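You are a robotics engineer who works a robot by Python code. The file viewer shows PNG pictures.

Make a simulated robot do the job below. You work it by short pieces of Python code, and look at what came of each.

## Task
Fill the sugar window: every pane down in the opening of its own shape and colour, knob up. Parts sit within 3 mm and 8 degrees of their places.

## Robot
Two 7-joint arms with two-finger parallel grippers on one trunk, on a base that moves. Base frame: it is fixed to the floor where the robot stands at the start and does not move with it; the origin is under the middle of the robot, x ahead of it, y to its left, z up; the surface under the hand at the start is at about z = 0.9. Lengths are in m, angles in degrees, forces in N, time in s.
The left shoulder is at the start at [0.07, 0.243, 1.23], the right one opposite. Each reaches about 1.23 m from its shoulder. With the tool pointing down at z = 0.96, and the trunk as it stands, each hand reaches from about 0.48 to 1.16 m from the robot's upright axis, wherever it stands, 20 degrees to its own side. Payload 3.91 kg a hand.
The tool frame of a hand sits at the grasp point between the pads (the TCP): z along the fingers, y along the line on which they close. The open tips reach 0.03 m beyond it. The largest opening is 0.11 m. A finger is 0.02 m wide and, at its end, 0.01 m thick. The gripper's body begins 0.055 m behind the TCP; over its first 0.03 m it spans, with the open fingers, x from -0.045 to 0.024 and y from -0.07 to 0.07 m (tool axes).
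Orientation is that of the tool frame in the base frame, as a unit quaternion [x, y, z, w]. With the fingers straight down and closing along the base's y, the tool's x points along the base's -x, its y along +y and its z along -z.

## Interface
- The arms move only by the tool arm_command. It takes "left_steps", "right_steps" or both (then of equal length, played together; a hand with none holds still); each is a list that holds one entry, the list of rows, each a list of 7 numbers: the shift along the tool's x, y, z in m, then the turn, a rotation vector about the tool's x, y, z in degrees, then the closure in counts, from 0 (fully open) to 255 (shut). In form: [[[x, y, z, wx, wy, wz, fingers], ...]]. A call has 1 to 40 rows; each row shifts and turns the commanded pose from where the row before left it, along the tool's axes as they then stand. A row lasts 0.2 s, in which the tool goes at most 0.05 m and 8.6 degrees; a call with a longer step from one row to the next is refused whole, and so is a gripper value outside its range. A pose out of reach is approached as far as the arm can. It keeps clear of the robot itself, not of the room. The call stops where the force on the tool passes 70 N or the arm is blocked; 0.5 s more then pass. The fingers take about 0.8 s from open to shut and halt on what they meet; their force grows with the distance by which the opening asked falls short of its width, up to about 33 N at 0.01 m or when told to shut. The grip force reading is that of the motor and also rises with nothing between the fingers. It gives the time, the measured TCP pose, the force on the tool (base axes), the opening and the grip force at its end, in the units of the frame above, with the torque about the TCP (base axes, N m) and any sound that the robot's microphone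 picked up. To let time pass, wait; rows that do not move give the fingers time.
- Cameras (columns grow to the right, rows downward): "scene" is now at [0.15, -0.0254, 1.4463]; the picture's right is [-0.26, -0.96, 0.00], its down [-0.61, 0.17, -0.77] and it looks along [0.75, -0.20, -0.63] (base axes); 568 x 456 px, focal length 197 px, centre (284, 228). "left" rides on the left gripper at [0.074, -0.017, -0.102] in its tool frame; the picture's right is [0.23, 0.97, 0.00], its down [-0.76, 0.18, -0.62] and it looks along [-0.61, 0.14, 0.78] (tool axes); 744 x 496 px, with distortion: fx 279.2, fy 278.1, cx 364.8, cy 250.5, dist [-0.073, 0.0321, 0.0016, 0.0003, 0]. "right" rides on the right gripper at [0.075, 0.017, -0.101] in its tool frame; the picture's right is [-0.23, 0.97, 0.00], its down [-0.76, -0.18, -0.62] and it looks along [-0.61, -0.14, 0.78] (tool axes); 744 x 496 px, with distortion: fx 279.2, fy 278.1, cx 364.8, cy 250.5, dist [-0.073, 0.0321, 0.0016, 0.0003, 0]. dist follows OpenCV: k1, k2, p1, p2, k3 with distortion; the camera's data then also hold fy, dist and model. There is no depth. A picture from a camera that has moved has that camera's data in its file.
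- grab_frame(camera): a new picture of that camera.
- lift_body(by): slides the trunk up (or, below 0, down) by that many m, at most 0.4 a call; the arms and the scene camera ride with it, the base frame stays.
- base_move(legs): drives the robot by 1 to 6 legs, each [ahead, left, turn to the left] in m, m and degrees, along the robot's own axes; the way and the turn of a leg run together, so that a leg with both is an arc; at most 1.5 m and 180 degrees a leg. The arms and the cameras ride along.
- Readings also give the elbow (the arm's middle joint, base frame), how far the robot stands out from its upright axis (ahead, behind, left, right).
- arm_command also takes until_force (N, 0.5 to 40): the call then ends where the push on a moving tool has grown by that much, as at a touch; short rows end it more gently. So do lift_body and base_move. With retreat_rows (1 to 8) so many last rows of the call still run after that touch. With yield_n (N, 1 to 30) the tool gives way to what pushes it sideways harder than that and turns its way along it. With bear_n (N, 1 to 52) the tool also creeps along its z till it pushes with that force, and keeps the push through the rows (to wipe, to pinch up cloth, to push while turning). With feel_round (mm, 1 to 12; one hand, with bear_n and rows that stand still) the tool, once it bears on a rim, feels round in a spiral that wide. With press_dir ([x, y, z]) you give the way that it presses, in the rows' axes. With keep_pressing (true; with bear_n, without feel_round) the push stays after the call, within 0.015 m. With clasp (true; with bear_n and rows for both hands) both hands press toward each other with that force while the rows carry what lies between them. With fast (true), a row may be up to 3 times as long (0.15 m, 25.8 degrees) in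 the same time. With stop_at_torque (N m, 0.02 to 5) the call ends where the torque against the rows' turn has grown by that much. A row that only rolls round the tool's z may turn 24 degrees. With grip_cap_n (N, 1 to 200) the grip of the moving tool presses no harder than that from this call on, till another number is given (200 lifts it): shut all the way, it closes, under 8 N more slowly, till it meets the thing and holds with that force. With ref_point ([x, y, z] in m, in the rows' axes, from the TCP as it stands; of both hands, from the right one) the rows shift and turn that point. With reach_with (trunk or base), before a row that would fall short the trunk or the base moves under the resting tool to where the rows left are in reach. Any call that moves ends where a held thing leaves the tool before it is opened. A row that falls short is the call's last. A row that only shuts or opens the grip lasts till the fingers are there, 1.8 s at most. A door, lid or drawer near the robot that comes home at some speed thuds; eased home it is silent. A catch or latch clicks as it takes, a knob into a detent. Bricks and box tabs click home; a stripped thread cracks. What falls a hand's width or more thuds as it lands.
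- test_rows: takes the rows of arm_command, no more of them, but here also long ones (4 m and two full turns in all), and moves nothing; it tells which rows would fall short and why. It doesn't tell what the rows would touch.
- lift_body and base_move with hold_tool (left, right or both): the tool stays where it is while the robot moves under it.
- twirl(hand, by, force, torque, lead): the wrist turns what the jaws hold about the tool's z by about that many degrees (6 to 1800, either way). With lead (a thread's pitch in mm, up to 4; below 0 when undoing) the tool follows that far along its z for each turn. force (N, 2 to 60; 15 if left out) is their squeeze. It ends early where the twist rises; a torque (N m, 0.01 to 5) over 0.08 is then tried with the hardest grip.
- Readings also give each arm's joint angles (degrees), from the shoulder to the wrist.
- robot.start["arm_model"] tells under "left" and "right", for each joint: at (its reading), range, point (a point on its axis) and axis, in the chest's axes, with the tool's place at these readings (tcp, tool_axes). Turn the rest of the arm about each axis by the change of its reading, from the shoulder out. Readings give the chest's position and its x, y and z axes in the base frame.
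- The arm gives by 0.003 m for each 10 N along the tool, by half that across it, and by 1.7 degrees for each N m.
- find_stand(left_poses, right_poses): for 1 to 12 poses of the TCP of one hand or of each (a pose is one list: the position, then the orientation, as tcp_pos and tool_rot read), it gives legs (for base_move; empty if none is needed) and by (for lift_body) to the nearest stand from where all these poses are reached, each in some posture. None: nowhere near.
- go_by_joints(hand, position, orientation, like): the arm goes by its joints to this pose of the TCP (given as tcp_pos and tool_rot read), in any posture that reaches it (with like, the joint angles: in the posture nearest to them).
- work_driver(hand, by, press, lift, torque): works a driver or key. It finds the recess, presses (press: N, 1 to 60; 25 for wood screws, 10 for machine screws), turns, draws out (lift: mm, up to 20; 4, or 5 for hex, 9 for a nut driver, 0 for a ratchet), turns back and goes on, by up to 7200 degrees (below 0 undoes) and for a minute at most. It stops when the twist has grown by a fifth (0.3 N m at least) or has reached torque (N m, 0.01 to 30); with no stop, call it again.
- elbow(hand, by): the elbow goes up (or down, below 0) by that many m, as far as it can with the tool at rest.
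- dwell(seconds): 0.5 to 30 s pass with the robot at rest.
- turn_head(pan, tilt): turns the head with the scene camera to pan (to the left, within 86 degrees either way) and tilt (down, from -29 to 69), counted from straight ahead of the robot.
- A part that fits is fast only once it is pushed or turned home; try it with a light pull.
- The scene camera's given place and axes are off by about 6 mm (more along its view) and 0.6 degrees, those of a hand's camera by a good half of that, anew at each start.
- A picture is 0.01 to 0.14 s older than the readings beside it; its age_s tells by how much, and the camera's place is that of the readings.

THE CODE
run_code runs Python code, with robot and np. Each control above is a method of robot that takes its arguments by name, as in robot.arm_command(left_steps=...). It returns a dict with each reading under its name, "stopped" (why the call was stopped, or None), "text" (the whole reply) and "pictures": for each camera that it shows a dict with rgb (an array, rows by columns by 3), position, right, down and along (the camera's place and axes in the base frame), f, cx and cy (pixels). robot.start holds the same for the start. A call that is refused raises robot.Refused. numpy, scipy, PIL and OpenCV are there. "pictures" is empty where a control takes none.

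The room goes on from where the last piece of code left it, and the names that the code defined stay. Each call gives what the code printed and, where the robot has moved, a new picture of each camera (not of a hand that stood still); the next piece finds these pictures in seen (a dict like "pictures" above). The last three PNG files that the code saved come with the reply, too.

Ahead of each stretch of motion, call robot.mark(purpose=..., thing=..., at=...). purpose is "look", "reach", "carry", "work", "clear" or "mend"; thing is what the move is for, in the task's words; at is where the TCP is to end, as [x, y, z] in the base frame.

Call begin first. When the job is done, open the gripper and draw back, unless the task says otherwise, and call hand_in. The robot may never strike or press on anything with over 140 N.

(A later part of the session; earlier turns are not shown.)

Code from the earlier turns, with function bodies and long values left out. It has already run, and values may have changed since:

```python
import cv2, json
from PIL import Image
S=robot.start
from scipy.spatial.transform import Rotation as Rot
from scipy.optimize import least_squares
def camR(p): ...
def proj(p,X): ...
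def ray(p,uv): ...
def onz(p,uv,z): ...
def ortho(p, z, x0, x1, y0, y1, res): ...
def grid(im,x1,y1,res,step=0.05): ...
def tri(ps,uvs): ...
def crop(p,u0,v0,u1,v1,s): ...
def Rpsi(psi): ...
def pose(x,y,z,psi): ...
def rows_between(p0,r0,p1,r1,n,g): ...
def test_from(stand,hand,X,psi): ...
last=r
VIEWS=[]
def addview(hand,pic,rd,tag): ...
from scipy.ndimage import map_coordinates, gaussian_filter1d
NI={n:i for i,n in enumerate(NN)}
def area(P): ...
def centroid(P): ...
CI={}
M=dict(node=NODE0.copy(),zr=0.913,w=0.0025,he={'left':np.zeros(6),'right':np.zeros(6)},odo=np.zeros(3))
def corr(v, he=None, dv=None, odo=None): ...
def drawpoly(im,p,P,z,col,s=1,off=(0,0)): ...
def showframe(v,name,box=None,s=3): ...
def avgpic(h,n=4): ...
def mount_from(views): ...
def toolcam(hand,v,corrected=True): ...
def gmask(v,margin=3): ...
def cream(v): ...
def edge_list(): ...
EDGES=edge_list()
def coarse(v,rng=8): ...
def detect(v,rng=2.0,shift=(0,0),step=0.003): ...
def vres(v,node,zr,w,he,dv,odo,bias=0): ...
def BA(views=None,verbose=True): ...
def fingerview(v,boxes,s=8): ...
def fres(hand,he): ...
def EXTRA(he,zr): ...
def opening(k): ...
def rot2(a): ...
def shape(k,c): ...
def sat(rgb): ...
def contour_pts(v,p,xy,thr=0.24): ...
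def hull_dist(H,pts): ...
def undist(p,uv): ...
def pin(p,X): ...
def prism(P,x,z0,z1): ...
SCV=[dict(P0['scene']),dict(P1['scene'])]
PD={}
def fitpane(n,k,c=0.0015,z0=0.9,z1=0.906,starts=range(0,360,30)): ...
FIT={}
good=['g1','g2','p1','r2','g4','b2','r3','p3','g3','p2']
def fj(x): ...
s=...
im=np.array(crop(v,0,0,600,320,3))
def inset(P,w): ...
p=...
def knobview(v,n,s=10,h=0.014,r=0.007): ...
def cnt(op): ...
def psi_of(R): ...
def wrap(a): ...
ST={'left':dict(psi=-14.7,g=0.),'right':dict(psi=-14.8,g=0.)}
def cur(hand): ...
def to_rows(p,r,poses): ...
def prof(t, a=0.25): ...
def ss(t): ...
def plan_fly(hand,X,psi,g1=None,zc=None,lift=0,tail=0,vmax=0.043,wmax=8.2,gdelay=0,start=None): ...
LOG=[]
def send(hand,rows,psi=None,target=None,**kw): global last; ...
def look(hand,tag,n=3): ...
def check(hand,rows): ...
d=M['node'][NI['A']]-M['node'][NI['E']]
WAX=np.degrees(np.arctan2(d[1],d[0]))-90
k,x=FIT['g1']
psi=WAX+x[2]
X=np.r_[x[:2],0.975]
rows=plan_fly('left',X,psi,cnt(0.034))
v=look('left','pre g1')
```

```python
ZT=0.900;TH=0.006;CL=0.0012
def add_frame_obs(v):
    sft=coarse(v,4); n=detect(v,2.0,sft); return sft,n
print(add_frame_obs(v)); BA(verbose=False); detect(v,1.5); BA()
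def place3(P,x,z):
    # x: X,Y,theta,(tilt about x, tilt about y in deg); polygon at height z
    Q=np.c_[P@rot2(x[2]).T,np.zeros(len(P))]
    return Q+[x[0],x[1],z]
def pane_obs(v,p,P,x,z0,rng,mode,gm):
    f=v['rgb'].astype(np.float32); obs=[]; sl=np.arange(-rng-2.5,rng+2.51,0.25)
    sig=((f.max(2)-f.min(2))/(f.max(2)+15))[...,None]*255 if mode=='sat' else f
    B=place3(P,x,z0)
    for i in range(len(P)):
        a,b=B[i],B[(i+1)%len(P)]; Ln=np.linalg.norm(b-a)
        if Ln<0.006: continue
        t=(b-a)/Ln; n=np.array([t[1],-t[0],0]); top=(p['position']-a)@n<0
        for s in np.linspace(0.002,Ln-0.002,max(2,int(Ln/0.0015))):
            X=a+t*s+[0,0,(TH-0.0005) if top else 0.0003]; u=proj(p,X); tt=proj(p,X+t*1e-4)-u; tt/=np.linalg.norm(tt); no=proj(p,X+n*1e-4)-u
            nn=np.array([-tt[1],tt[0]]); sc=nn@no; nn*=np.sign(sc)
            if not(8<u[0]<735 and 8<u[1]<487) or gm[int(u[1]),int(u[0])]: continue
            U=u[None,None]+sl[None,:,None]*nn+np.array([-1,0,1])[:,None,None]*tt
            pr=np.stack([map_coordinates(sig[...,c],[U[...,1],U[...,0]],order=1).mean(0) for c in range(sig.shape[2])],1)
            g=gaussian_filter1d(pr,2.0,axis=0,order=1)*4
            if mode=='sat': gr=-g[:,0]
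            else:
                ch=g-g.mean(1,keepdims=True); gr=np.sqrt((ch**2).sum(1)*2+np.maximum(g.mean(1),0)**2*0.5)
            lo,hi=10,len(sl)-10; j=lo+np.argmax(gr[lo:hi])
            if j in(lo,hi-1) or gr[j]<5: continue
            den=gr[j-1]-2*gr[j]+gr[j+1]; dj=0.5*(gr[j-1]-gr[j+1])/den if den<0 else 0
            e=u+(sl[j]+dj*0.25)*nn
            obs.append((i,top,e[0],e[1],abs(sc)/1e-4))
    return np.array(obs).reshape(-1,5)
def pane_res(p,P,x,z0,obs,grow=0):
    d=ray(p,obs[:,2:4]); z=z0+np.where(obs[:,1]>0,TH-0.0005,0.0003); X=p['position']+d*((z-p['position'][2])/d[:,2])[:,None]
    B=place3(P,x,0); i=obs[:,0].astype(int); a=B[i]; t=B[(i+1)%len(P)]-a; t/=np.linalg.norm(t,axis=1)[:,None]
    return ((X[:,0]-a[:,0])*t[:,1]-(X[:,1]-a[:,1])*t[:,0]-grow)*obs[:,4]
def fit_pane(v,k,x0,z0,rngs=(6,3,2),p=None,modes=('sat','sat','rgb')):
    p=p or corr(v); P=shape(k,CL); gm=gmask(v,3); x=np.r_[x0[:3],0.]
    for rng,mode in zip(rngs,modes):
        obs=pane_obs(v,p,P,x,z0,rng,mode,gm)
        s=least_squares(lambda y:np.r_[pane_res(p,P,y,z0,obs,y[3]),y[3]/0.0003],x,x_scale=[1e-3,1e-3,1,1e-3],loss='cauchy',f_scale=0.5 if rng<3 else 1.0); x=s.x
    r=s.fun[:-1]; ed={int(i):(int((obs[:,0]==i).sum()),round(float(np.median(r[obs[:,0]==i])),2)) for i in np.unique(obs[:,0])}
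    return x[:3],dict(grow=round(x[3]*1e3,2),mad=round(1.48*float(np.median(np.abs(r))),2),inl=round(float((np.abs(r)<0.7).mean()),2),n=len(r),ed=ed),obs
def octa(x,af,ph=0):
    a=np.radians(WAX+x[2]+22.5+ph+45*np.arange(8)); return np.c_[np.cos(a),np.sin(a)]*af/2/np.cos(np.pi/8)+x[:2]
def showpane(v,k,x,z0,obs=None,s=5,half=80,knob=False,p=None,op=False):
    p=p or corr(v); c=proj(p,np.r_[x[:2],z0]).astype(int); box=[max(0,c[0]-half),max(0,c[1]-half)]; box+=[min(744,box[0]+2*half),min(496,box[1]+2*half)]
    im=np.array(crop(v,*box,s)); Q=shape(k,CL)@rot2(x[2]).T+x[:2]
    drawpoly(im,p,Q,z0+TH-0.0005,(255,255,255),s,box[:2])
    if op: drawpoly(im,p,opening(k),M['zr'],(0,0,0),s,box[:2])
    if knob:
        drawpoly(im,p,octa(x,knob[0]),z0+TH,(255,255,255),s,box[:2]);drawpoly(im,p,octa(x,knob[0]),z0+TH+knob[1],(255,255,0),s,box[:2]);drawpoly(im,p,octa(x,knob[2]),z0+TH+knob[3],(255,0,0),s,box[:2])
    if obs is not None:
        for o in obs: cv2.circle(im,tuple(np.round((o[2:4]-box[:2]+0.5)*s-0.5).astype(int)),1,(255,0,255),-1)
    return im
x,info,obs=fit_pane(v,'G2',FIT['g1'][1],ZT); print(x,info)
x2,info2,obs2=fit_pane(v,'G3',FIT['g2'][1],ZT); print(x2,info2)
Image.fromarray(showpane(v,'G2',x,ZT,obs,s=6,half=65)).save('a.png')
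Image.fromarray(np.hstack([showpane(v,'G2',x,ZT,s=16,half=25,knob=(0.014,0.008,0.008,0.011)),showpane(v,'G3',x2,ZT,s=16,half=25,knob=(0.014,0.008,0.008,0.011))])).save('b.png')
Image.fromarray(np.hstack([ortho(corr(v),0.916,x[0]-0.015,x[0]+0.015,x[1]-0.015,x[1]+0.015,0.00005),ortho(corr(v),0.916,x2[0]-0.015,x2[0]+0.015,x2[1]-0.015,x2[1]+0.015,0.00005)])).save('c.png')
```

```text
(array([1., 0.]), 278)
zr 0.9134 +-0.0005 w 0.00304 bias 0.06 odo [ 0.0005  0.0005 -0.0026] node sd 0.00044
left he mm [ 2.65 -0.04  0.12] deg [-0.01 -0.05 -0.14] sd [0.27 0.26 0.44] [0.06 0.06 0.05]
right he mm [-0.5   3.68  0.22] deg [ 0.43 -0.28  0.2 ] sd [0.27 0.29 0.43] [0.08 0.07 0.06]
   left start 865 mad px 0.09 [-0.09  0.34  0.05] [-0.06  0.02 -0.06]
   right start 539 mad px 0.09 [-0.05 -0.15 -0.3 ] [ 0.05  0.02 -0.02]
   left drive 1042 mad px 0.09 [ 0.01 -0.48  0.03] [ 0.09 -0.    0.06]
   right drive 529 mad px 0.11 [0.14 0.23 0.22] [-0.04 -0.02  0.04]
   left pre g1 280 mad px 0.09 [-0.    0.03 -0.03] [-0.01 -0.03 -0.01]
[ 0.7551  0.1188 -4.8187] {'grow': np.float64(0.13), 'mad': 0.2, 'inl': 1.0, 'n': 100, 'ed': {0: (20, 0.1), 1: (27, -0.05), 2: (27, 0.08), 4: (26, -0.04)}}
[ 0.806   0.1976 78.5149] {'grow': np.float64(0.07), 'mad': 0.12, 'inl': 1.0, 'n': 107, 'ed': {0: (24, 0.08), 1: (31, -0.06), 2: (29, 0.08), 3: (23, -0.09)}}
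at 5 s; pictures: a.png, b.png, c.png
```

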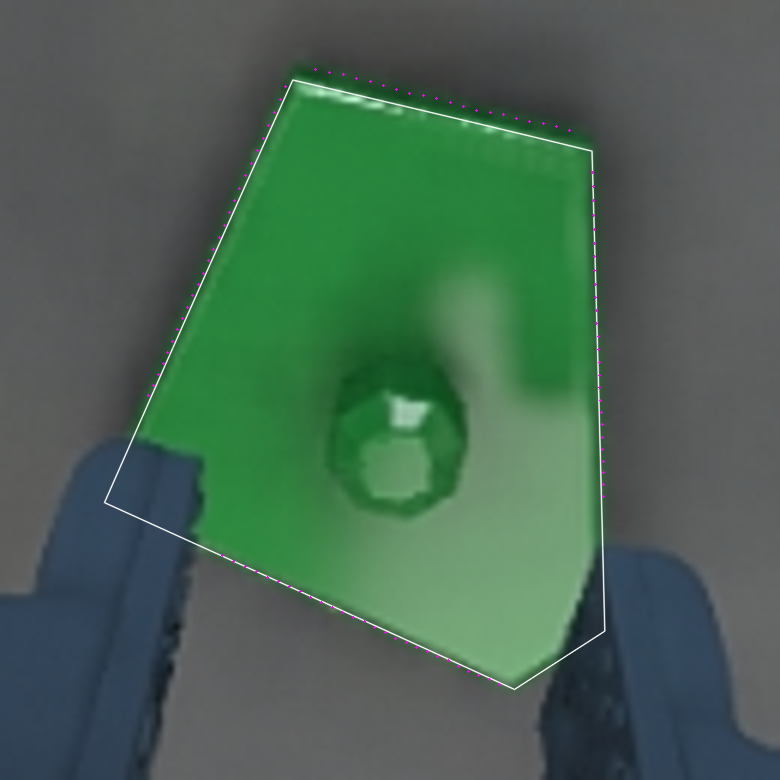

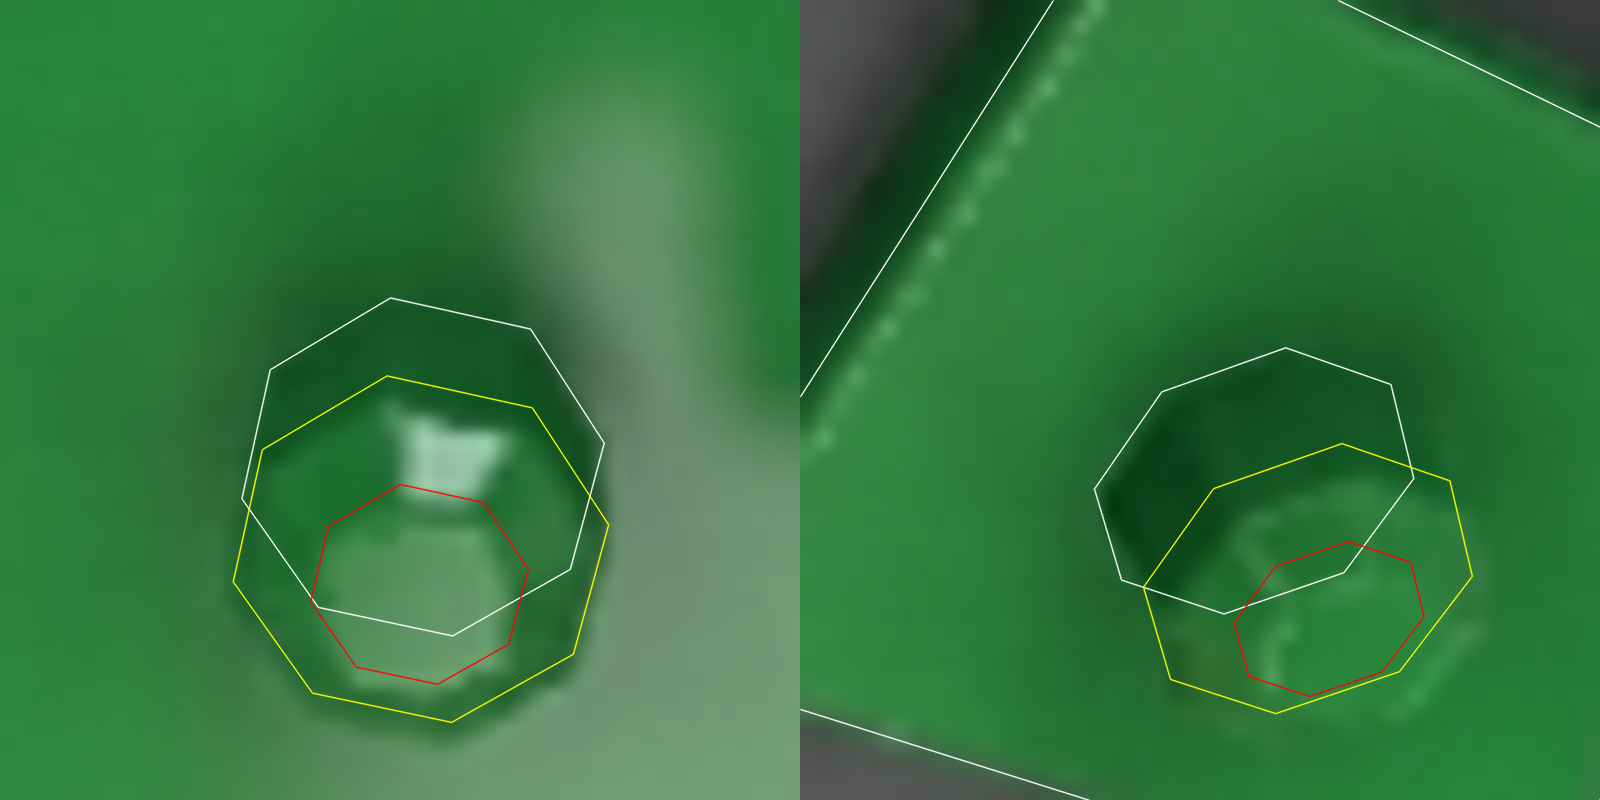

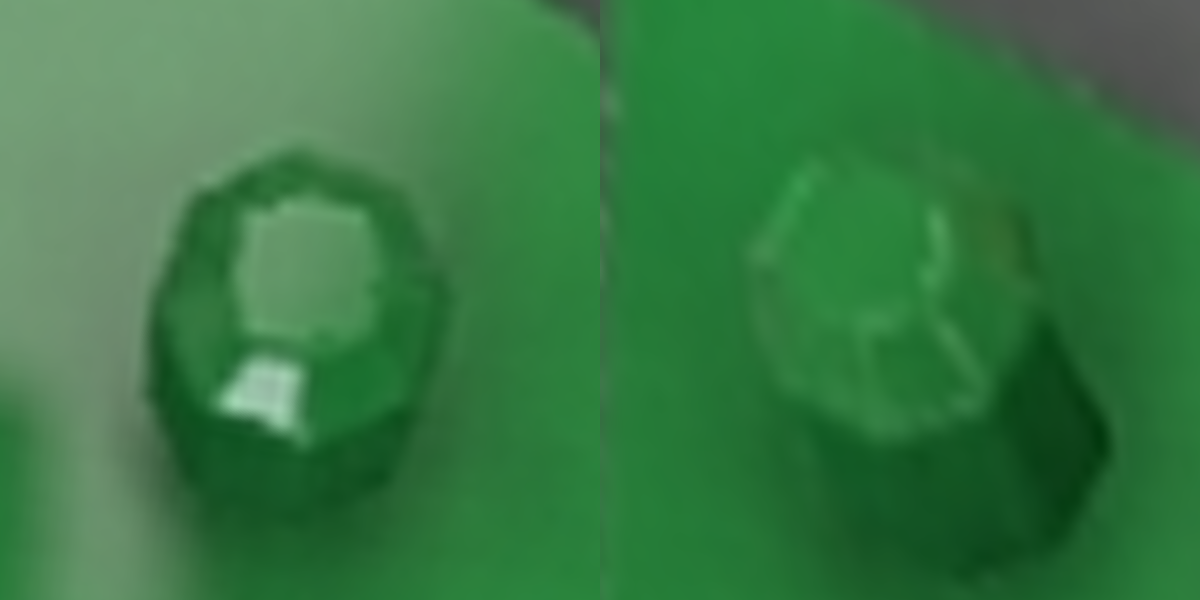

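```python
FIT['g1']=('G2',x);FIT['g2']=('G3',x2)
ZG=0.9388
def plan_line(hand,X,psi,fr,g=None,start=None):
    # straight path; fr = list of (lateral fraction, vertical fraction)
    p0,r0,ps0=start or cur(hand); X=np.array(X,float); tilt=(r0*Rpsi(ps0).inv()).as_rotvec(); poses=[]
    for i,(a,b) in enumerate(fr):
        gg=ST[hand]['g'] if g is None else (g[i] if hasattr(g,'__len__') else g)
        poses.append((p0+(X-p0)*[a,a,b],Rot.from_rotvec(tilt*(1-a))*Rpsi(ps0+(psi-ps0)*a),gg))
    return to_rows(p0,r0,poses)
psi=WAX+x[2]; X=np.r_[x[:2],ZG]
rows=plan_line('left',X,psi,[(0.5,0.3),(1,0.65),(1,0.9),(1,1)],cnt(0.028))
send('left',rows,psi,X)
v=look('left','at g1')
print(fit_pane(v,'G2',x,ZT)[:2])
crop(v,260,110,460,290,5).save('a.png')
```

```text
left t=6.1 n=4 pos [0.7549 0.1187 0.9399] psi -20.62 tilt [-0.25 -0.07] err mm [-0.2 -0.1  1.1] F [-0.6, 0.4, -0.7] open 0.028 gf 0.0 j7 -122.1 stopped: None
(array([ 0.754 ,  0.1197, -4.999 ]), {'grow': np.float64(-0.04), 'mad': 0.15, 'inl': 1.0, 'n': 72, 'ed': {0: (20, 0.08), 1: (16, -0.1), 2: (21, 0.1), 4: (15, -0.05)}})
at 6 s; pictures: scene, left, a.png
```

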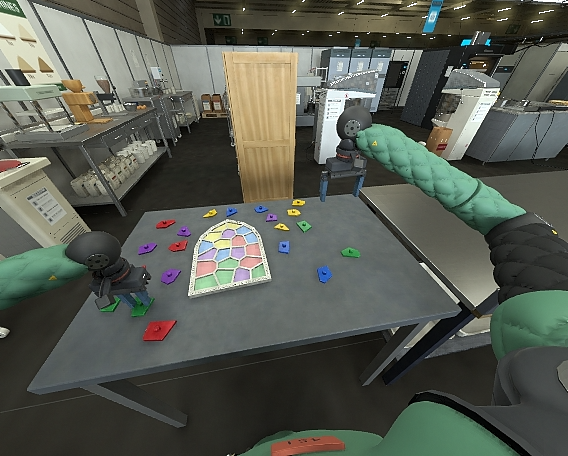

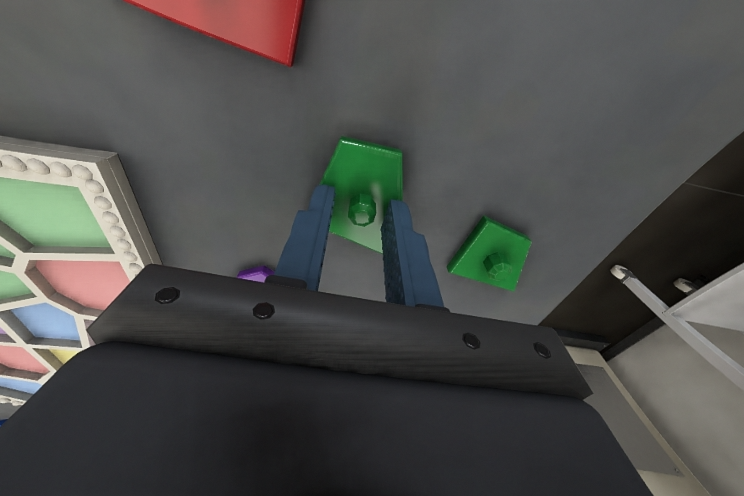

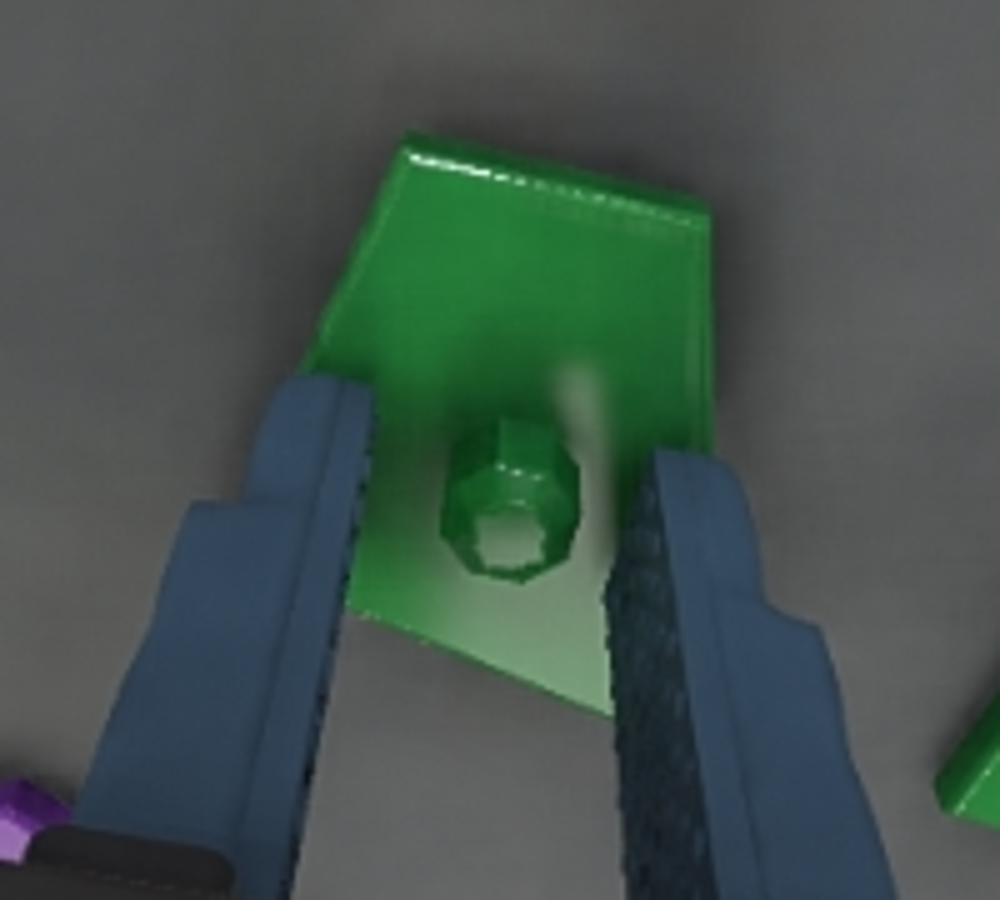

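```python
print(add_frame_obs(v)); SIG_DV=np.r_[[0.0005]*3,[np.radians(0.2)]*3]
BA(verbose=False); detect(v,1.5); BA()
def toolpose(v,corrected=True):
    p=corr(v) if corrected else v; q=toolcam(v['hand'],v,corrected)
    R=Rot.from_matrix(camR(p).T)*Rot.from_matrix(camR(q).T).inv()
    return p['position']-R.apply(q['position']),R
def tiltof(R): return np.degrees((R*Rpsi(psi_of(R)).inv()).as_rotvec())[:2]
for w in VIEWS:
    a,Ra=toolpose(w,False);b,Rb=toolpose(w)
    Rr=Rot.from_quat(w['tq'])
    print(w['hand'],w['tag'],'read',w['tp'],tiltof(Rr).round(2),round(psi_of(Rr),2),'| cam',a,tiltof(Ra).round(2),round(psi_of(Ra),2),'| fit',b,tiltof(Rb).round(2),round(psi_of(Rb),2))
for w in VIEWS[-2:]: print(fit_pane(w,'G2',x,ZT)[0],fit_pane(w,'G3',x2,ZT)[0])
print(last['text'])
```

```text
(array([ 3., -1.]), 126)
zr 0.9133 +-0.0006 w 0.00301 bias 0.07 odo [ 0.0003  0.0014 -0.0038] node sd 0.00057
left he mm [ 2.68  0.07 -0.02] deg [ 0.01 -0.05 -0.11] sd [0.38 0.36 0.46] [0.11 0.11 0.1 ]
right he mm [-0.57  3.47  0.37] deg [ 0.36 -0.24  0.15] sd [0.43 0.42 0.46] [0.14 0.13 0.12]
   left start 865 mad px 0.08 [-0.07  0.3   0.01] [-0.05  0.07 -0.11]
   right start 539 mad px 0.10 [-0.   -0.06 -0.31] [0.09 0.03 0.  ]
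   left drive 1042 mad px 0.09 [ 0.05 -0.51  0.17] [0.12 0.01 0.06]
   right drive 529 mad px 0.10 [0.18 0.12 0.24] [ 0.06 -0.03  0.1 ]
   left pre g1 280 mad px 0.09 [ 0.3  -0.28 -0.  ] [-0.01 -0.05 -0.01]
   left at g1 127 mad px 0.08 [-0.44  0.38 -0.14] [ 0.   -0.15 -0.02]
left start read [0.6215 0.154  1.1987] [0.11 0.11] -0.0 | cam [0.6215 0.154  1.1987] [0.11 0.11] -0.0 | fit [0.6227 0.1532 1.199 ] [0.12 0.06] -0.09
right start read [ 0.6522 -0.3503  1.1372] [0.   0.11] 0.0 | cam [ 0.6522 -0.3503  1.1372] [-0.    0.11] 0.0 | fit [ 0.6507 -0.3512  1.1373] [0.04 0.2 ] -0.2
left drive read [ 0.782  -0.0376  1.1991] [0. 0.] -14.7 | cam [ 0.7817 -0.0386  1.2001] [ 0.14 -0.04] -14.87 | fit [ 0.7811 -0.0385  1.1994] [0.19 0.08] -14.91
right drive read [ 0.6814 -0.5342  1.14  ] [0. 0.] -14.82 | cam [ 0.6791 -0.5332  1.139 ] [-0.03  0.19] -14.92 | fit [ 0.6793 -0.5331  1.1389] [0.03 0.22] -15.01
left pre g1 read [0.754  0.1202 0.9757] [0.06 0.34] -20.62 | cam [0.7541 0.1179 0.9771] [0.1 0.3] -20.81 | fit [0.7539 0.1181 0.9769] [0.06 0.3 ] -20.83
left at g1 read [0.7549 0.1187 0.9399] [-0.25 -0.07] -20.62 | cam [0.7546 0.1183 0.9389] [-0.14  0.02] -20.72 | fit [0.7547 0.1175 0.9393] [-0.27  0.04] -20.8
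[ 0.7548  0.1191 -4.8369] [ 0.8058  0.1978 78.4844]
[ 0.7543  0.1188 -5.1094] [ 0.8047  0.1971 78.3347]
clock: 6.1
left_tcp_pos: [0.7549, 0.1187, 0.9399]
left_tool_rot: [0.179, 0.984, -0.002, 0.001]
left_force: [-0.6, 0.4, -0.7]
left_wrist_torque: [-0.01, -0.01, 0.01]
left_opening: 0.028
left_grip_force: 0.0
left_joint angles: [71.3, 68.2, -81.7, 132.3, -101.5, 87.6, -122.1]
left_elbow: [0.6157, 0.6006, 1.159]
right_tcp_pos: [0.6822, -0.5333, 1.1387]
right_tool_rot: [0.129, 0.992, 0.0, -0.001]
right_force: [0.8, -0.1, -0.6]
right_wrist_torque: [0.02, -0.02, 0.02]
right_opening: 0.11
right_grip_force: 0.0
right_joint angles: [63.4, 59.4, -44.6, 119.2, -91.5, 115.3, -125.8]
right_elbow: [0.3008, -0.7887, 1.1183]
left joints allow a turn about the tool's z of: [50.0, -290.0]
trunk travel left (down, up): [-0.675, 0.265]
robot x, y, heading: [0.1397, -0.0302, -14.5]
stands out: [0.717, 0.27, 0.813, 0.792]
chest position: [0.1515, -0.0308, 1.2288]
chest axes: [[0.9669, -0.2551, -0.0077], [0.2551, 0.9669, -0.0001], [0.0074, -0.0019, 1.0]]
head pan, tilt: [-15.3, 38.8]
at 6 s; pictures: none, as the robot has not moved
```

```python
print(last['pictures'].keys())
for h in last['pictures']:
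    p=last['pictures'][h]; g=robot.grab_frame(camera=h)['pictures'][h]
    print(h,p['position'],g['position'],p['along'],g['along'],p['age_s'],g['age_s'])
print(robot.grab_frame(camera='right')['pictures']['right']['position'],VIEWS[3]['position'])
AM=S['arm_model']
def fk(hand,rd):
    m=AM[hand]; q=np.array(rd[hand+'_joint angles'])-m['at']; p=np.array(m['tcp']); R=np.array(m['tool_axes']).T
    for i in range(6,-1,-1):
        Q=Rot.from_rotvec(np.array(m['axis'][i])*np.radians(q[i])).as_matrix(); c=np.array(m['point'][i]); p=c+Q@(p-c); R=Q@R
    return p,R
for rd in [S]+[l[4] for l in LOG]:
    C=np.array(rd['chest axes'])
    for h in ['left','right']:
        p,R=fk(h,rd); print(h,np.array(rd['chest position'])+C@p,rd[h+'_tcp_pos'],rd['chest position'])
```

```text
dict_keys([])
[ 0.6155 -0.4975  1.2403] [ 0.6116 -0.4983  1.2412]
left [0.6123 0.1558 1.2147] [0.6215, 0.154, 1.1987] [0.0111, -0.0019, 1.2296]
right [ 0.6428 -0.3512  1.1575] [0.6522, -0.3503, 1.1372] [0.0111, -0.0019, 1.2296]
left [0.598  0.3974 0.9896] [0.754, 0.1202, 0.9757] [0.1514, -0.0308, 1.2288]
right [ 0.8531 -0.2073  1.1554] [0.6823, -0.5334, 1.1387] [0.1514, -0.0308, 1.2288]
left [0.5992 0.3972 0.9516] [0.7549, 0.1187, 0.9399] [0.1515, -0.0308, 1.2288]
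right [ 0.853  -0.2071  1.1554] [0.6822, -0.5333, 1.1387] [0.1515, -0.0308, 1.2288]
at 6 s; pictures: none, as the robot has not moved
```

```python
w=look('right','idle1'); print(add_frame_obs(w)); BA(verbose=False); detect(w,1.5); BA()
for w in VIEWS[3:]:
    a,Ra=toolpose(w,False);b,Rb=toolpose(w)
    Rr=Rot.from_quat(w['tq'])
    print(w['hand'],w['tag'],'read',w['tp'],tiltof(Rr).round(2),round(psi_of(Rr),2),'| cam',a,tiltof(Ra).round(2),round(psi_of(Ra),2),'| fit',b,tiltof(Rb).round(2),round(psi_of(Rb),2))
print([ (l[4]['right_tcp_pos'],l[4]['right_tool_rot']) for l in LOG])
```

```text
(array([0.5, 1.5]), 531)
zr 0.9133 +-0.0006 w 0.00302 bias 0.07 odo [ 0.0005  0.0008 -0.003 ] node sd 0.00052
left he mm [ 2.62  0.09 -0.  ] deg [ 0.02 -0.03 -0.14] sd [0.38 0.36 0.45] [0.11 0.11 0.1 ]
right he mm [-0.61  3.53  0.37] deg [ 0.39 -0.23  0.13] sd [0.39 0.38 0.45] [0.12 0.12 0.1 ]
   left start 865 mad px 0.09 [-0.07  0.25 -0.02] [-0.05  0.06 -0.09]
   right start 539 mad px 0.10 [ 0.01 -0.02 -0.28] [0.06 0.02 0.  ]
   left drive 1042 mad px 0.09 [ 0.08 -0.43  0.24] [0.11 0.03 0.04]
   right drive 529 mad px 0.11 [0.53 0.4  0.61] [ 0.01 -0.01  0.07]
   left pre g1 280 mad px 0.09 [ 0.3  -0.26 -0.01] [-0.01 -0.04 -0.03]
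   left at g1 127 mad px 0.08 [-0.45  0.41 -0.15] [ 0.   -0.14 -0.04]
   right idle1 532 mad px 0.11 [-0.41 -0.38 -0.42] [ 0.11 -0.03 -0.01]
right drive read [ 0.6814 -0.5342  1.14  ] [0. 0.] -14.82 | cam [ 0.6791 -0.5332  1.139 ] [-0.03  0.19] -14.92 | fit [ 0.6799 -0.533   1.1388] [0.01 0.18] -14.99
left pre g1 read [0.754  0.1202 0.9757] [0.06 0.34] -20.62 | cam [0.7541 0.1179 0.9771] [0.1 0.3] -20.81 | fit [0.754  0.1181 0.977 ] [0.06 0.3 ] -20.8
left at g1 read [0.7549 0.1187 0.9399] [-0.25 -0.07] -20.62 | cam [0.7546 0.1183 0.9389] [-0.14  0.02] -20.72 | fit [0.7548 0.1175 0.9393] [-0.27  0.04] -20.78
right idle1 read [ 0.6822 -0.5333  1.1387] [0.01 0.11] -14.82 | cam [ 0.683  -0.5323  1.1381] [0.   0.21] -14.9 | fit [ 0.6821 -0.5324  1.1381] [0.03 0.32] -14.91
[([0.6823, -0.5334, 1.1387], [0.129, 0.992, 0.0, -0.001]), ([0.6822, -0.5333, 1.1387], [0.129, 0.992, 0.0, -0.001])]
at 6 s; pictures: none, as the robot has not moved
```

```python
send('left',[[0,0,0,0,0,0,255]],grip_cap_n=14)
v=look('left','grip g1')
x,info,obs=fit_pane(v,'G2',FIT['g1'][1],ZT); print(x,info)
a,Ra=toolpose(v,False); b,Rb=toolpose(v); print(a,tiltof(Ra),psi_of(Ra),b,'in hand',Rb.inv().apply(np.r_[x[:2],ZT]-b))
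Image.fromarray(showpane(v,'G2',x,ZT,obs,s=6,half=65)).save('a.png')
```

```text
left t=7.7 n=1 pos [0.7556 0.117  0.9388] psi -20.73 tilt [ 0.18 -0.27] err mm None F [0.4, 0.0, 0.4] open 0.0131 gf 12.8 j7 -121.9 stopped: None
[ 0.7547  0.1177 -4.7937] {'grow': np.float64(-0.09), 'mad': 0.18, 'inl': 1.0, 'n': 67, 'ed': {0: (20, 0.13), 1: (25, -0.06), 2: (6, 0.41), 4: (16, -0.15)}}
[0.7558 0.1171 0.9381] [ 0.2176 -0.201 ] -20.718790404593378 [0.7558 0.1171 0.9381] in hand [0.0014 0.     0.0381]
at 8 s; pictures: scene, left, a.png
```

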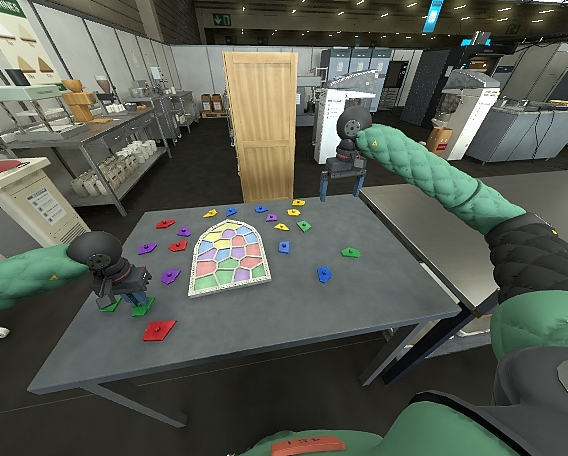

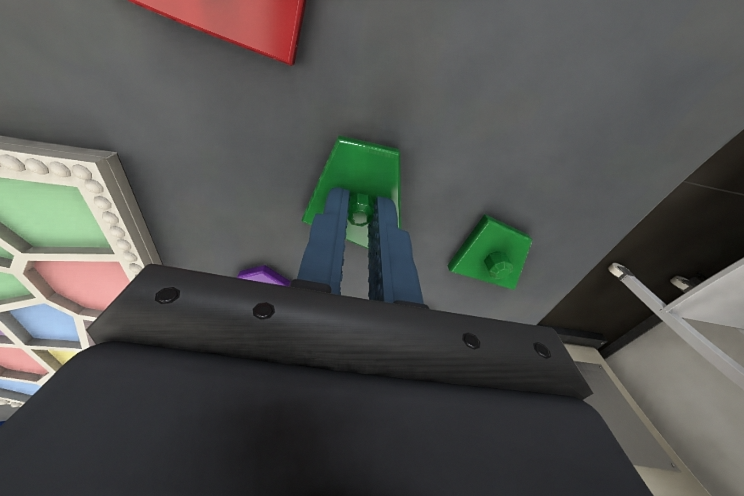

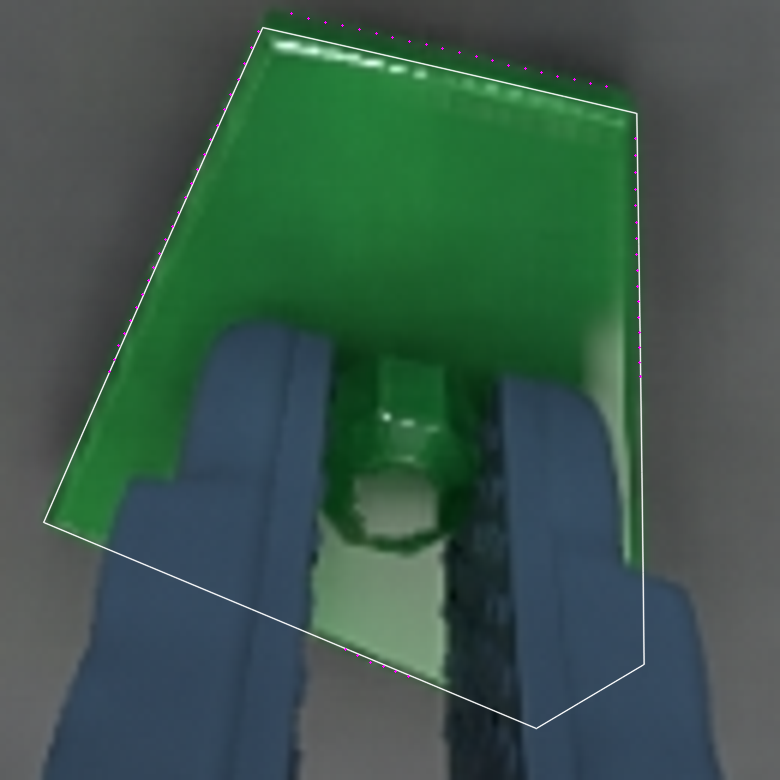

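```python
def inhand(v,k,x,z0):
    b,Rb=toolpose(v); return dict(k=k,off=Rb.inv().apply(np.r_[x[:2],z0]-b),ang=wrap(x[2]-psi_of(Rb)))
def target_for(H,zb,psi_near):
    c=centroid(shape_abs(H['k'])); psi=psi_near+wrap(-H['ang']-psi_near)
    return np.r_[c,zb]-Rpsi(psi).apply(H['off']),psi
def shape_abs(k): return inset(opening(k),CL)
H=inhand(v,'G2',x,ZT); print(H)
ZF=0.9066
X,psi=target_for(H,M['zr']+0.008,-15); print(X,psi)
rows=plan_fly('left',X,psi,zc=0.985,lift=1,tail=2); check('left',rows); print(np.array(rows))
robot.mark(purpose="carry",thing="green pane",at=[float(X[0]),float(X[1]),0.945])
send('left',rows,psi,X)
v=look('left','hover G2')
```

```text
{'k': 'G2', 'off': array([0.0014, 0.    , 0.0381]), 'ang': np.float64(15.925136313996688)}
[ 0.7285 -0.1228  0.9594] -15.925136313996688
[[ -0.       0.0001  -0.012   -0.      -0.      -0.     255.    ]
 [ -0.0019  -0.0071  -0.0223   0.0082   0.0057  -0.1479 255.    ]
 [ -0.0055  -0.0216  -0.0121   0.0245   0.0172  -0.4438 255.    ]
 [ -0.0083  -0.0343  -0.0001   0.0385   0.0276  -0.7026 255.    ]
 [ -0.0083  -0.0362  -0.0001   0.0402   0.0295  -0.7396 255.    ]
 [ -0.0079  -0.0363  -0.0001   0.0398   0.03    -0.7396 255.    ]
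 [ -0.0074  -0.0364  -0.0001   0.0394   0.0305  -0.7396 255.    ]
 [ -0.0066  -0.0347  -0.       0.0371   0.0295  -0.7026 255.    ]
 [ -0.0039  -0.0219   0.004    0.0232   0.0189  -0.4438 255.    ]
 [ -0.0012  -0.0073   0.0088   0.0077   0.0063  -0.1479 255.    ]
 [  0.       0.       0.0088   0.       0.       0.     255.    ]
 [  0.       0.       0.004    0.       0.       0.     255.    ]]
left t=11.0 n=12 pos [ 0.7291 -0.1207  0.9594] psi -15.98 tilt [-0.15 -0.21] err mm [ 0.6  2.1 -0. ] F [-0.2, -0.8, -0.4] open 0.0131 gf 13.1 j7 -96.3 stopped: None
at 11 s; pictures: scene, left
```

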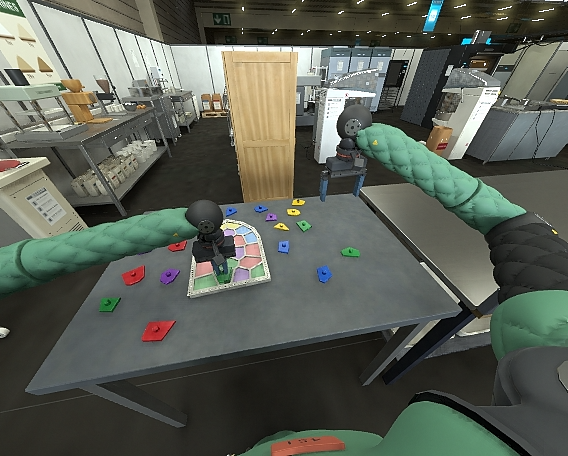

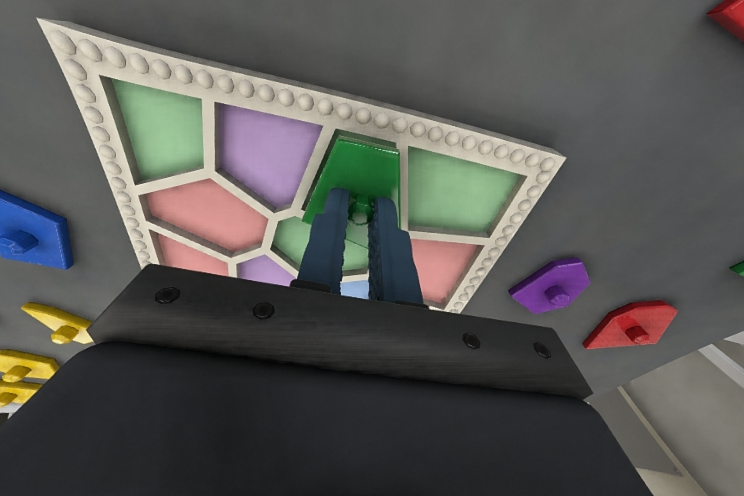

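```python
def detect(v,rng=2.0,shift=(0,0),step=0.003):
    p=corr(v); g=cream(v); m=gmask(v); obs=[]
    if 'pmask' in v: m=m|v['pmask']
    ss_=np.arange(-rng-2,rng+2.01,0.25); f=v['rgb'].astype(np.float32); chroma=(f.max(2)-f.min(2))/(f.max(2)+1)
    for ei,(k,a,b) in enumerate(EDGES):
        A,B=M['node'][a],M['node'][b]; Ln=np.linalg.norm(B-A)
        if Ln<0.009: continue
        t=(B-A)/Ln; n=np.array([-t[1],t[0]]); poly=inset(M['node'][CI[k]],M['w'])
        d=(poly-A)@n-M['w']; on=poly[np.abs(d)<1e-7]
        if len(on)<2: continue
        s0,s1=((on-A)@t).min()+0.0025,((on-A)@t).max()-0.0025
        if s1<s0: continue
        sl=np.linspace(s0,s1,max(1,int((s1-s0)/step)+1))
        X=np.c_[A+n*M['w']+sl[:,None]*t,np.full(len(sl),M['zr'])]
        if (((X-p['position'])@p['along'])/np.linalg.norm(X-p['position'],axis=1)).min()<0.5: continue
        uv=proj(p,X)+shift; tt=proj(p,X+np.r_[t,0]*1e-4)+shift-uv; tt/=np.linalg.norm(tt,axis=1)[:,None]
        ni=proj(p,X+np.r_[n,0]*1e-4)+shift-uv; nn=np.c_[-tt[:,1],tt[:,0]]; sc=(nn*ni).sum(1); nn*=np.sign(sc)[:,None]; ppm=np.abs(sc)/1e-4
        for j in range(len(sl)):
            u=uv[j]
            if not(6<u[0]<737 and 6<u[1]<489) or m[int(u[1]),int(u[0])] or ppm[j]*2*M['w']<2.2: continue
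            U=u[None,None]+ss_[None,:,None]*nn[j]+np.array([-1,0,1])[:,None,None]*tt[j]
            prof=map_coordinates(g,[U[...,1],U[...,0]],order=1).mean(0)
            gr=-gaussian_filter1d(prof,2.0,order=1)*4
            lo,hi=8,len(ss_)-8; i=lo+np.argmax(gr[lo:hi])
            if i in(lo,hi-1) or gr[i]<9: continue
            if prof[max(0,i-7):i].max()<95: continue
            q=U[1,max(0,i-6)]
            if chroma[int(round(q[1])),int(round(q[0]))]>0.27: continue
            den=gr[i-1]-2*gr[i]+gr[i+1]; di=0.5*(gr[i-1]-gr[i+1])/den if den<0 else 0
            e=u+(ss_[i]+di*0.25)*nn[j]
            obs.append((ei,e[0],e[1],ppm[j]))
    v['obs']=np.array(obs).reshape(-1,4)
    if len(obs): v['rays']=ray(v,v['obs'][:,1:3])@np.linalg.inv(camR(v))
    return len(obs)
SIG_DV=np.r_[[0.0006]*3,[np.radians(0.12)]*3]
def solve_view(v):
    if len(v['obs'])<15: return None
    s=least_squares(lambda d:np.r_[vres(v,M['node'],M['zr'],M['w'],M['he'][v['hand']],d,M['odo'],M['bias'])/0.4,d/SIG_DV*0.5],v.get('dv',np.zeros(6)),x_scale=1e-3,loss='cauchy',f_scale=1.2)
    v['dv']=s.x; return round(1.48*np.median(np.abs(s.fun[:-6]))*0.4,2)
def held_pose(v,H):
    b,Rb=toolpose(v); c=b+Rb.apply(H['off']); return np.r_[c[:2],psi_of(Rb)+H['ang']],c[2]
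def mask_held(v,H):
    x,z0=held_pose(v,H); uv=proj(corr(v),prism(shape(H['k'],CL),x,z0,z0+TH)); m=np.zeros((496,744),np.uint8)
    cv2.fillConvexPoly(m,cv2.convexHull(np.round(uv).astype(np.int32)),1); v['pmask']=cv2.dilate(m,np.ones((9,9),np.uint8))
def register(v):
    sft=coarse(v,5); detect(v,2.5,sft); solve_view(v); detect(v,1.5); return len(v['obs']),solve_view(v)
def hover(v,H,ba=True,refit=True):
    mask_held(v,H); rg=register(v)
    if ba: BA(verbose=False)
    x,z0=held_pose(v,H); xp=x.copy(); k=H['k']; obs=None
    if refit:
        x,info,obs=fit_pane(v,k,x,z0,rngs=(3,2),modes=('rgb','rgb')); print('  pane refit shift mm',((x-xp)[:2]*1e3).round(2),'deg %.2f'%(x[2]-xp[2]),info)
    b,Rb=toolpose(v); a,Ra=toolpose(v,False); c=centroid(shape_abs(k))
    e=np.r_[c-x[:2],wrap(-x[2])]
    print('  reg',rg,'tool fit',b,tiltof(Rb).round(2),'%.2f'%psi_of(Rb),'cam',a,'| need mm',(e[:2]*1e3).round(2),'deg %.2f'%e[2],'bottom above rim mm %.1f'%((z0-M['zr'])*1e3),'gap %.2f'%(gap(k,x)*1e3))
    return x,z0,e,obs
def gap(k,x):
    return -hull_dist(opening(k),shape(k,CL)@rot2(x[2]).T+x[:2]).max()
x,z0,e,obs=hover(v,H); BA()
Image.fromarray(showpane(v,'G2',x,z0,obs,s=6,half=75,op=True)).save('a.png')
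```

```text
pane refit shift mm [ 1.33 -0.12] deg 0.63 {'grow': np.float64(0.12), 'mad': 0.23, 'inl': 0.87, 'n': 63, 'ed': {0: (18, -0.08), 1: (24, 0.06), 2: (6, -1.4), 4: (15, 0.15)}}
  reg (357, np.float64(0.1)) tool fit [ 0.7285 -0.1212  0.9602] [-0.16 -0.24] -16.07 cam [ 0.7297 -0.1213  0.9595] | need mm [-0.89 -1.52] deg -0.48 bottom above rim mm 9.2 gap -0.53
zr 0.9129 +-0.0005 w 0.00300 bias 0.09 odo [ 0.0007  0.0001 -0.0019] node sd 0.00046
left he mm [ 2.51 -0.11 -0.16] deg [-0.05  0.02 -0.19] sd [0.29 0.28 0.45] [0.07 0.08 0.07]
right he mm [-0.5   3.52  0.49] deg [ 0.39 -0.26  0.14] sd [0.31 0.32 0.45] [0.09 0.09 0.08]
   left start 865 mad px 0.09 [-0.07  0.19  0.17] [-0.03  0.02 -0.04]
   right start 539 mad px 0.10 [-0.04 -0.03 -0.34] [ 0.05  0.01 -0.01]
   left drive 1042 mad px 0.09 [ 0.04 -0.56  0.52] [0.07 0.03 0.04]
   right drive 529 mad px 0.11 [0.61 0.63 0.76] [-0.05  0.    0.06]
   left pre g1 280 mad px 0.09 [ 0.35 -0.09  0.38] [ 0.01 -0.   -0.02]
   left at g1 127 mad px 0.09 [-0.43  0.58  0.15] [-0.01 -0.07 -0.  ]
   right idle1 532 mad px 0.11 [-0.31 -0.34 -0.34] [ 0.03 -0.02 -0.01]
   left hover G2 357 mad px 0.08 [ 0.03 -0.44 -1.35] [ 0.    0.02 -0.04]
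at 11 s; pictures: a.png
```

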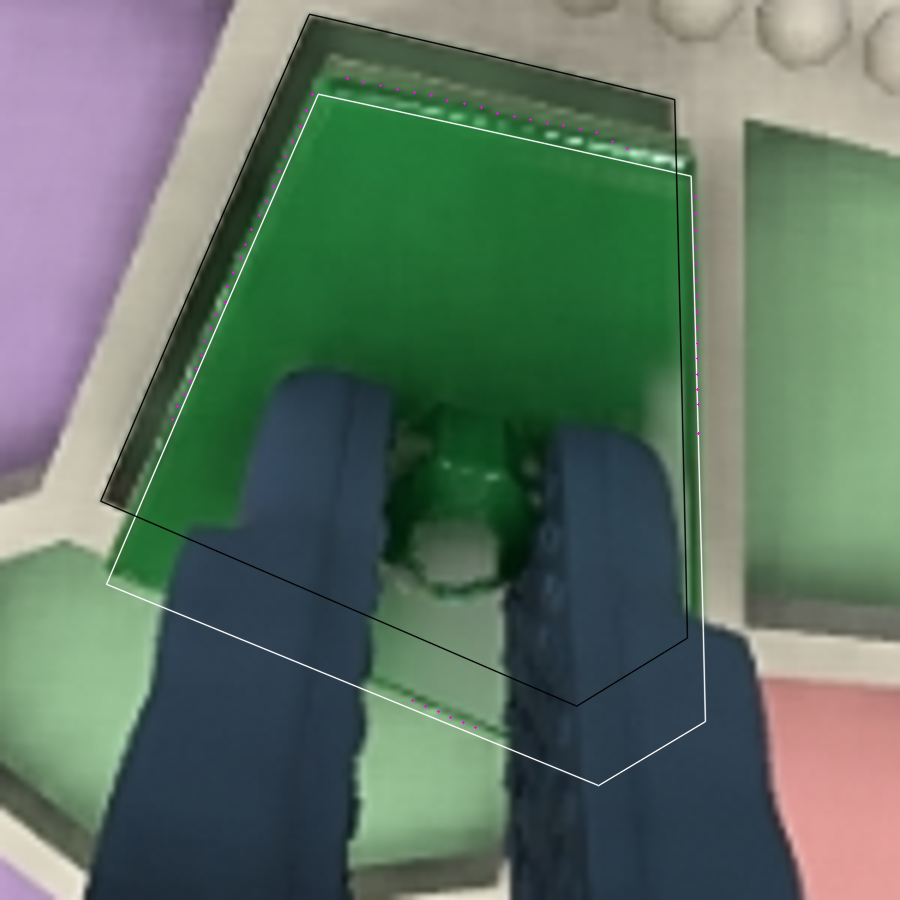

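```python
vg=[w for w in VIEWS if w['tag']=='grip g1'][0]
def slip(vg,v,H):
    # image shift of the held pane's edges between grip and hover, from gradient correlation inside its outline
    q=toolcam(v['hand'],v); x,z0=held_pose(v,H); uv=proj(corr(v),prism(shape(H['k'],CL),x,z0,z0+TH)); m=np.zeros((496,744),np.uint8)
    cv2.fillConvexPoly(m,cv2.convexHull(np.round(uv).astype(np.int32)),1); m=cv2.erode(m,np.ones((3,3),np.uint8))&(1-gmask(v,1))
    def hp(w):
        g=np.log(w['rgb'].astype(np.float32).max(2)+10); return cv2.GaussianBlur(g,(0,0),0.7)-cv2.GaussianBlur(g,(0,0),2.0)
    A,B=hp(vg),hp(v); yy,xx=np.nonzero(m); a=A[yy,xx]; best=[]
    for du in np.arange(-4,4.1,0.25):
        for dv in np.arange(-4,4.1,0.25):
            b=map_coordinates(B,[yy+dv,xx+du],order=1); best.append((np.corrcoef(a,b)[0,1],du,dv))
    return np.round(max(best),2)
print(slip(vg,v,H))
x,z0,e,obs=hover(v,H,refit=False)
xg,zg=held_pose(vg,H)
Image.fromarray(np.hstack([showpane(vg,'G2',xg,zg,None,s=6,half=65),showpane(v,'G2',x,z0,None,s=6,half=65,op=True)])).save('a.png')
```

```text
[ 0.57 -0.25  0.  ]
  reg (353, np.float64(0.08)) tool fit [ 0.7285 -0.1212  0.9602] [-0.16 -0.24] -16.07 cam [ 0.7297 -0.1213  0.9595] | need mm [ 0.44 -1.64] deg 0.15 bottom above rim mm 9.2 gap -0.52
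at 11 s; pictures: a.png
```

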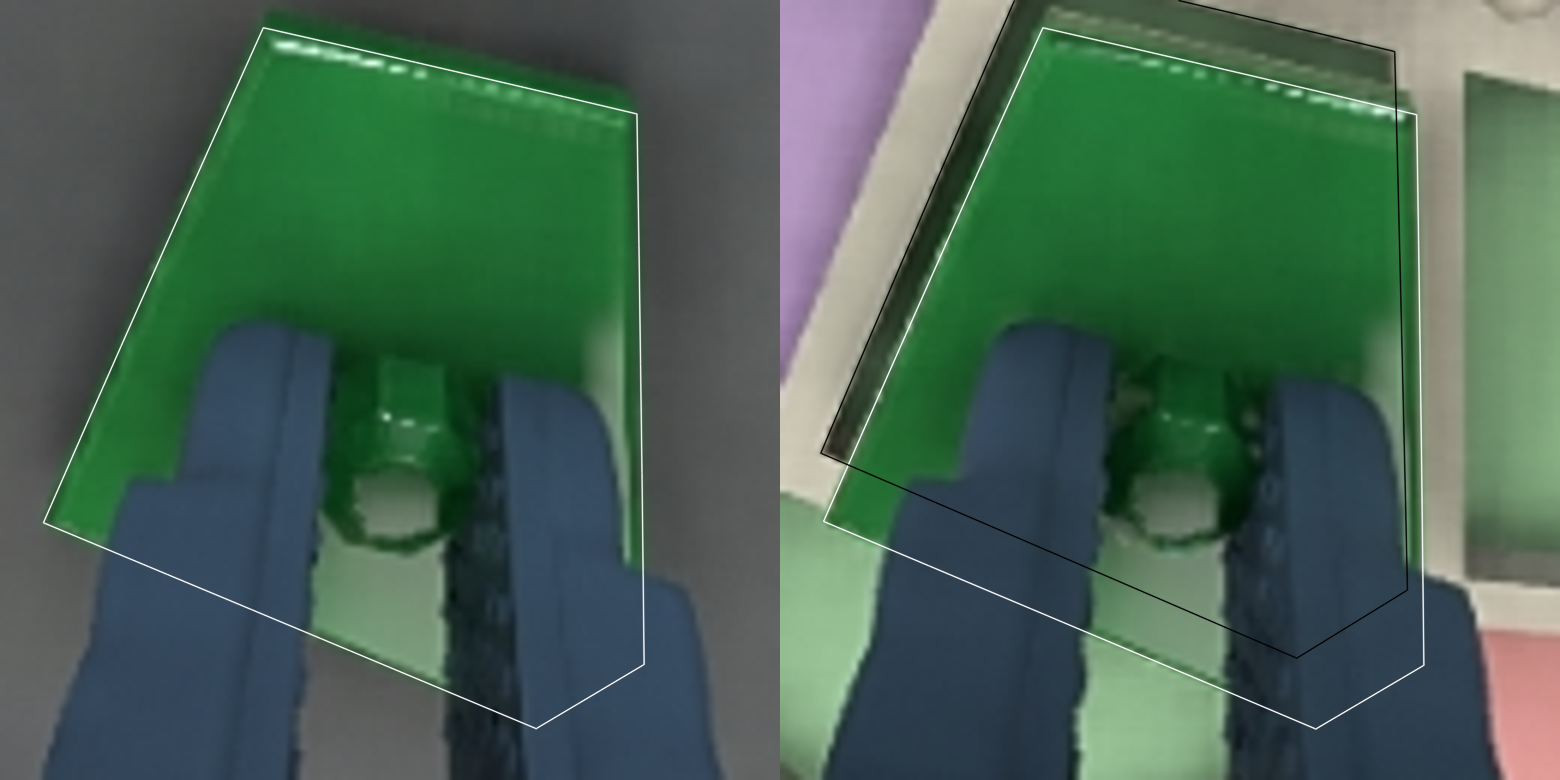

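```python
print(register(vg),vg['dv']); BA(verbose=False)
# table height from panes seen in several registered views
def table_height(items):
    data=[]
    for n,w in items:
        k,x0=FIT[n]; x,info,obs=fit_pane(w,k,x0,ZT,rngs=(4,2,1.5))
        if info['n']>25 and info['inl']>0.8: data.append((n,w,obs))
    names=sorted({d[0] for d in data})
    def f(y): return np.concatenate([pane_res(corr(w),shape(FIT[n][0],CL),y[2+3*names.index(n):5+3*names.index(n)],y[0],obs,y[1]) for n,w,obs in data])
    s=least_squares(f,np.r_[ZT,0,np.concatenate([FIT[n][1] for n in names])],x_scale=np.r_[1e-3,1e-3,[1e-3,1e-3,1]*len(names)],loss='cauchy',f_scale=0.5)
    print(len(data),'ZT %.5f grow %.5f'%tuple(s.x[:2]),'zr %.5f'%M['zr'],np.median(np.abs(s.fun))); return s,names
V={w['tag']+w['hand'][0]:w for w in VIEWS}
items=[(n,V[t]) for n,ts in dict(g2=['startl','drivel','pre g1l','at g1l','grip g1l'],g1=['startl','drivel','pre g1l'],p1=['startl','drivel','startr','hover G2l'],r2=['startl','drivel','hover G2l'],b2=['startr','driver','drivel','idle1r'],g4=['startr','driver','drivel','idle1r']).items() for t in ts]
s,names=table_height(items)
```

```text
(123, np.float64(0.08)) [-0.0004  0.0003 -0.0008 -0.0006 -0.0021 -0.0001]
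23 ZT 0.89935 grow 0.00012 zr 0.91269 0.1627856523789923
at 11 s; pictures: none, as the robot has not moved
```

```python
def setz():
    global ZT,ZF
    ZT=M['zr']-0.0133; ZF=M['zr']-0.0069
setz()
x,info,obs=fit_pane(vg,'G2',FIT['g1'][1],ZT); H=inhand(vg,'G2',x,ZT); print(H,info)
x,z0,e,obs=hover(v,H,refit=False)
def rel_rows(v,d,dpsi,fr,g=None,level=False):
    # rows for a small world-frame move measured from view v
    b,Rb=toolpose(v); hand=v['hand']; tilt=(Rb*Rpsi(psi_of(Rb)).inv()).as_rotvec()*(1 if level else 0); poses=[]
    for i,(a,c) in enumerate(fr):
        gg=ST[hand]['g'] if g is None else (g[i] if hasattr(g,'__len__') else g)
        poses.append((b+np.array(d)*[a,a,c],Rot.from_euler('z',dpsi*a,degrees=True)*Rot.from_rotvec(-tilt*a)*Rb,gg))
    return to_rows(b,Rb,poses),b+np.array(d)
rows,X=rel_rows(v,[e[0],e[1],M['zr']+0.0025-z0],e[2],[(0.7,0.5),(1,1)])
send('left',rows,None,X)
v=look('left','rim G2'); x,z0,e,obs=hover(v,H,refit=False)
Image.fromarray(showpane(v,'G2',x,z0,None,s=6,half=65,op=True)).save('a.png')
```

```text
{'k': 'G2', 'off': array([0.0009, 0.0001, 0.0393]), 'ang': np.float64(15.958243120515561)} {'grow': np.float64(0.06), 'mad': 0.15, 'inl': 0.97, 'n': 66, 'ed': {0: (20, 0.11), 1: (25, -0.04), 2: (6, 0.68), 4: (15, -0.1)}}
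  reg (359, np.float64(0.08)) tool fit [ 0.7286 -0.1211  0.9601] [-0.15 -0.24] -16.06 cam [ 0.7297 -0.1213  0.9595] | need mm [-0.04 -1.6 ] deg 0.10 bottom above rim mm 8.0 gap -0.44
left t=11.7 n=2 pos [ 0.7272 -0.1214  0.9549] psi -15.98 tilt [-0.15 -0.21] err mm [-1.4  1.3  0.4] F [0.5, -0.1, -0.4] open 0.0131 gf 13.1 j7 -96.3 stopped: None
  reg (323, np.float64(0.08)) tool fit [ 0.7282 -0.1226  0.9544] [-0.13 -0.18] -16.10 cam [ 0.7291 -0.1218  0.9542] | need mm [0.61 0.04] deg 0.14 bottom above rim mm 2.3 gap 0.58
at 12 s; pictures: scene, left, a.png
```

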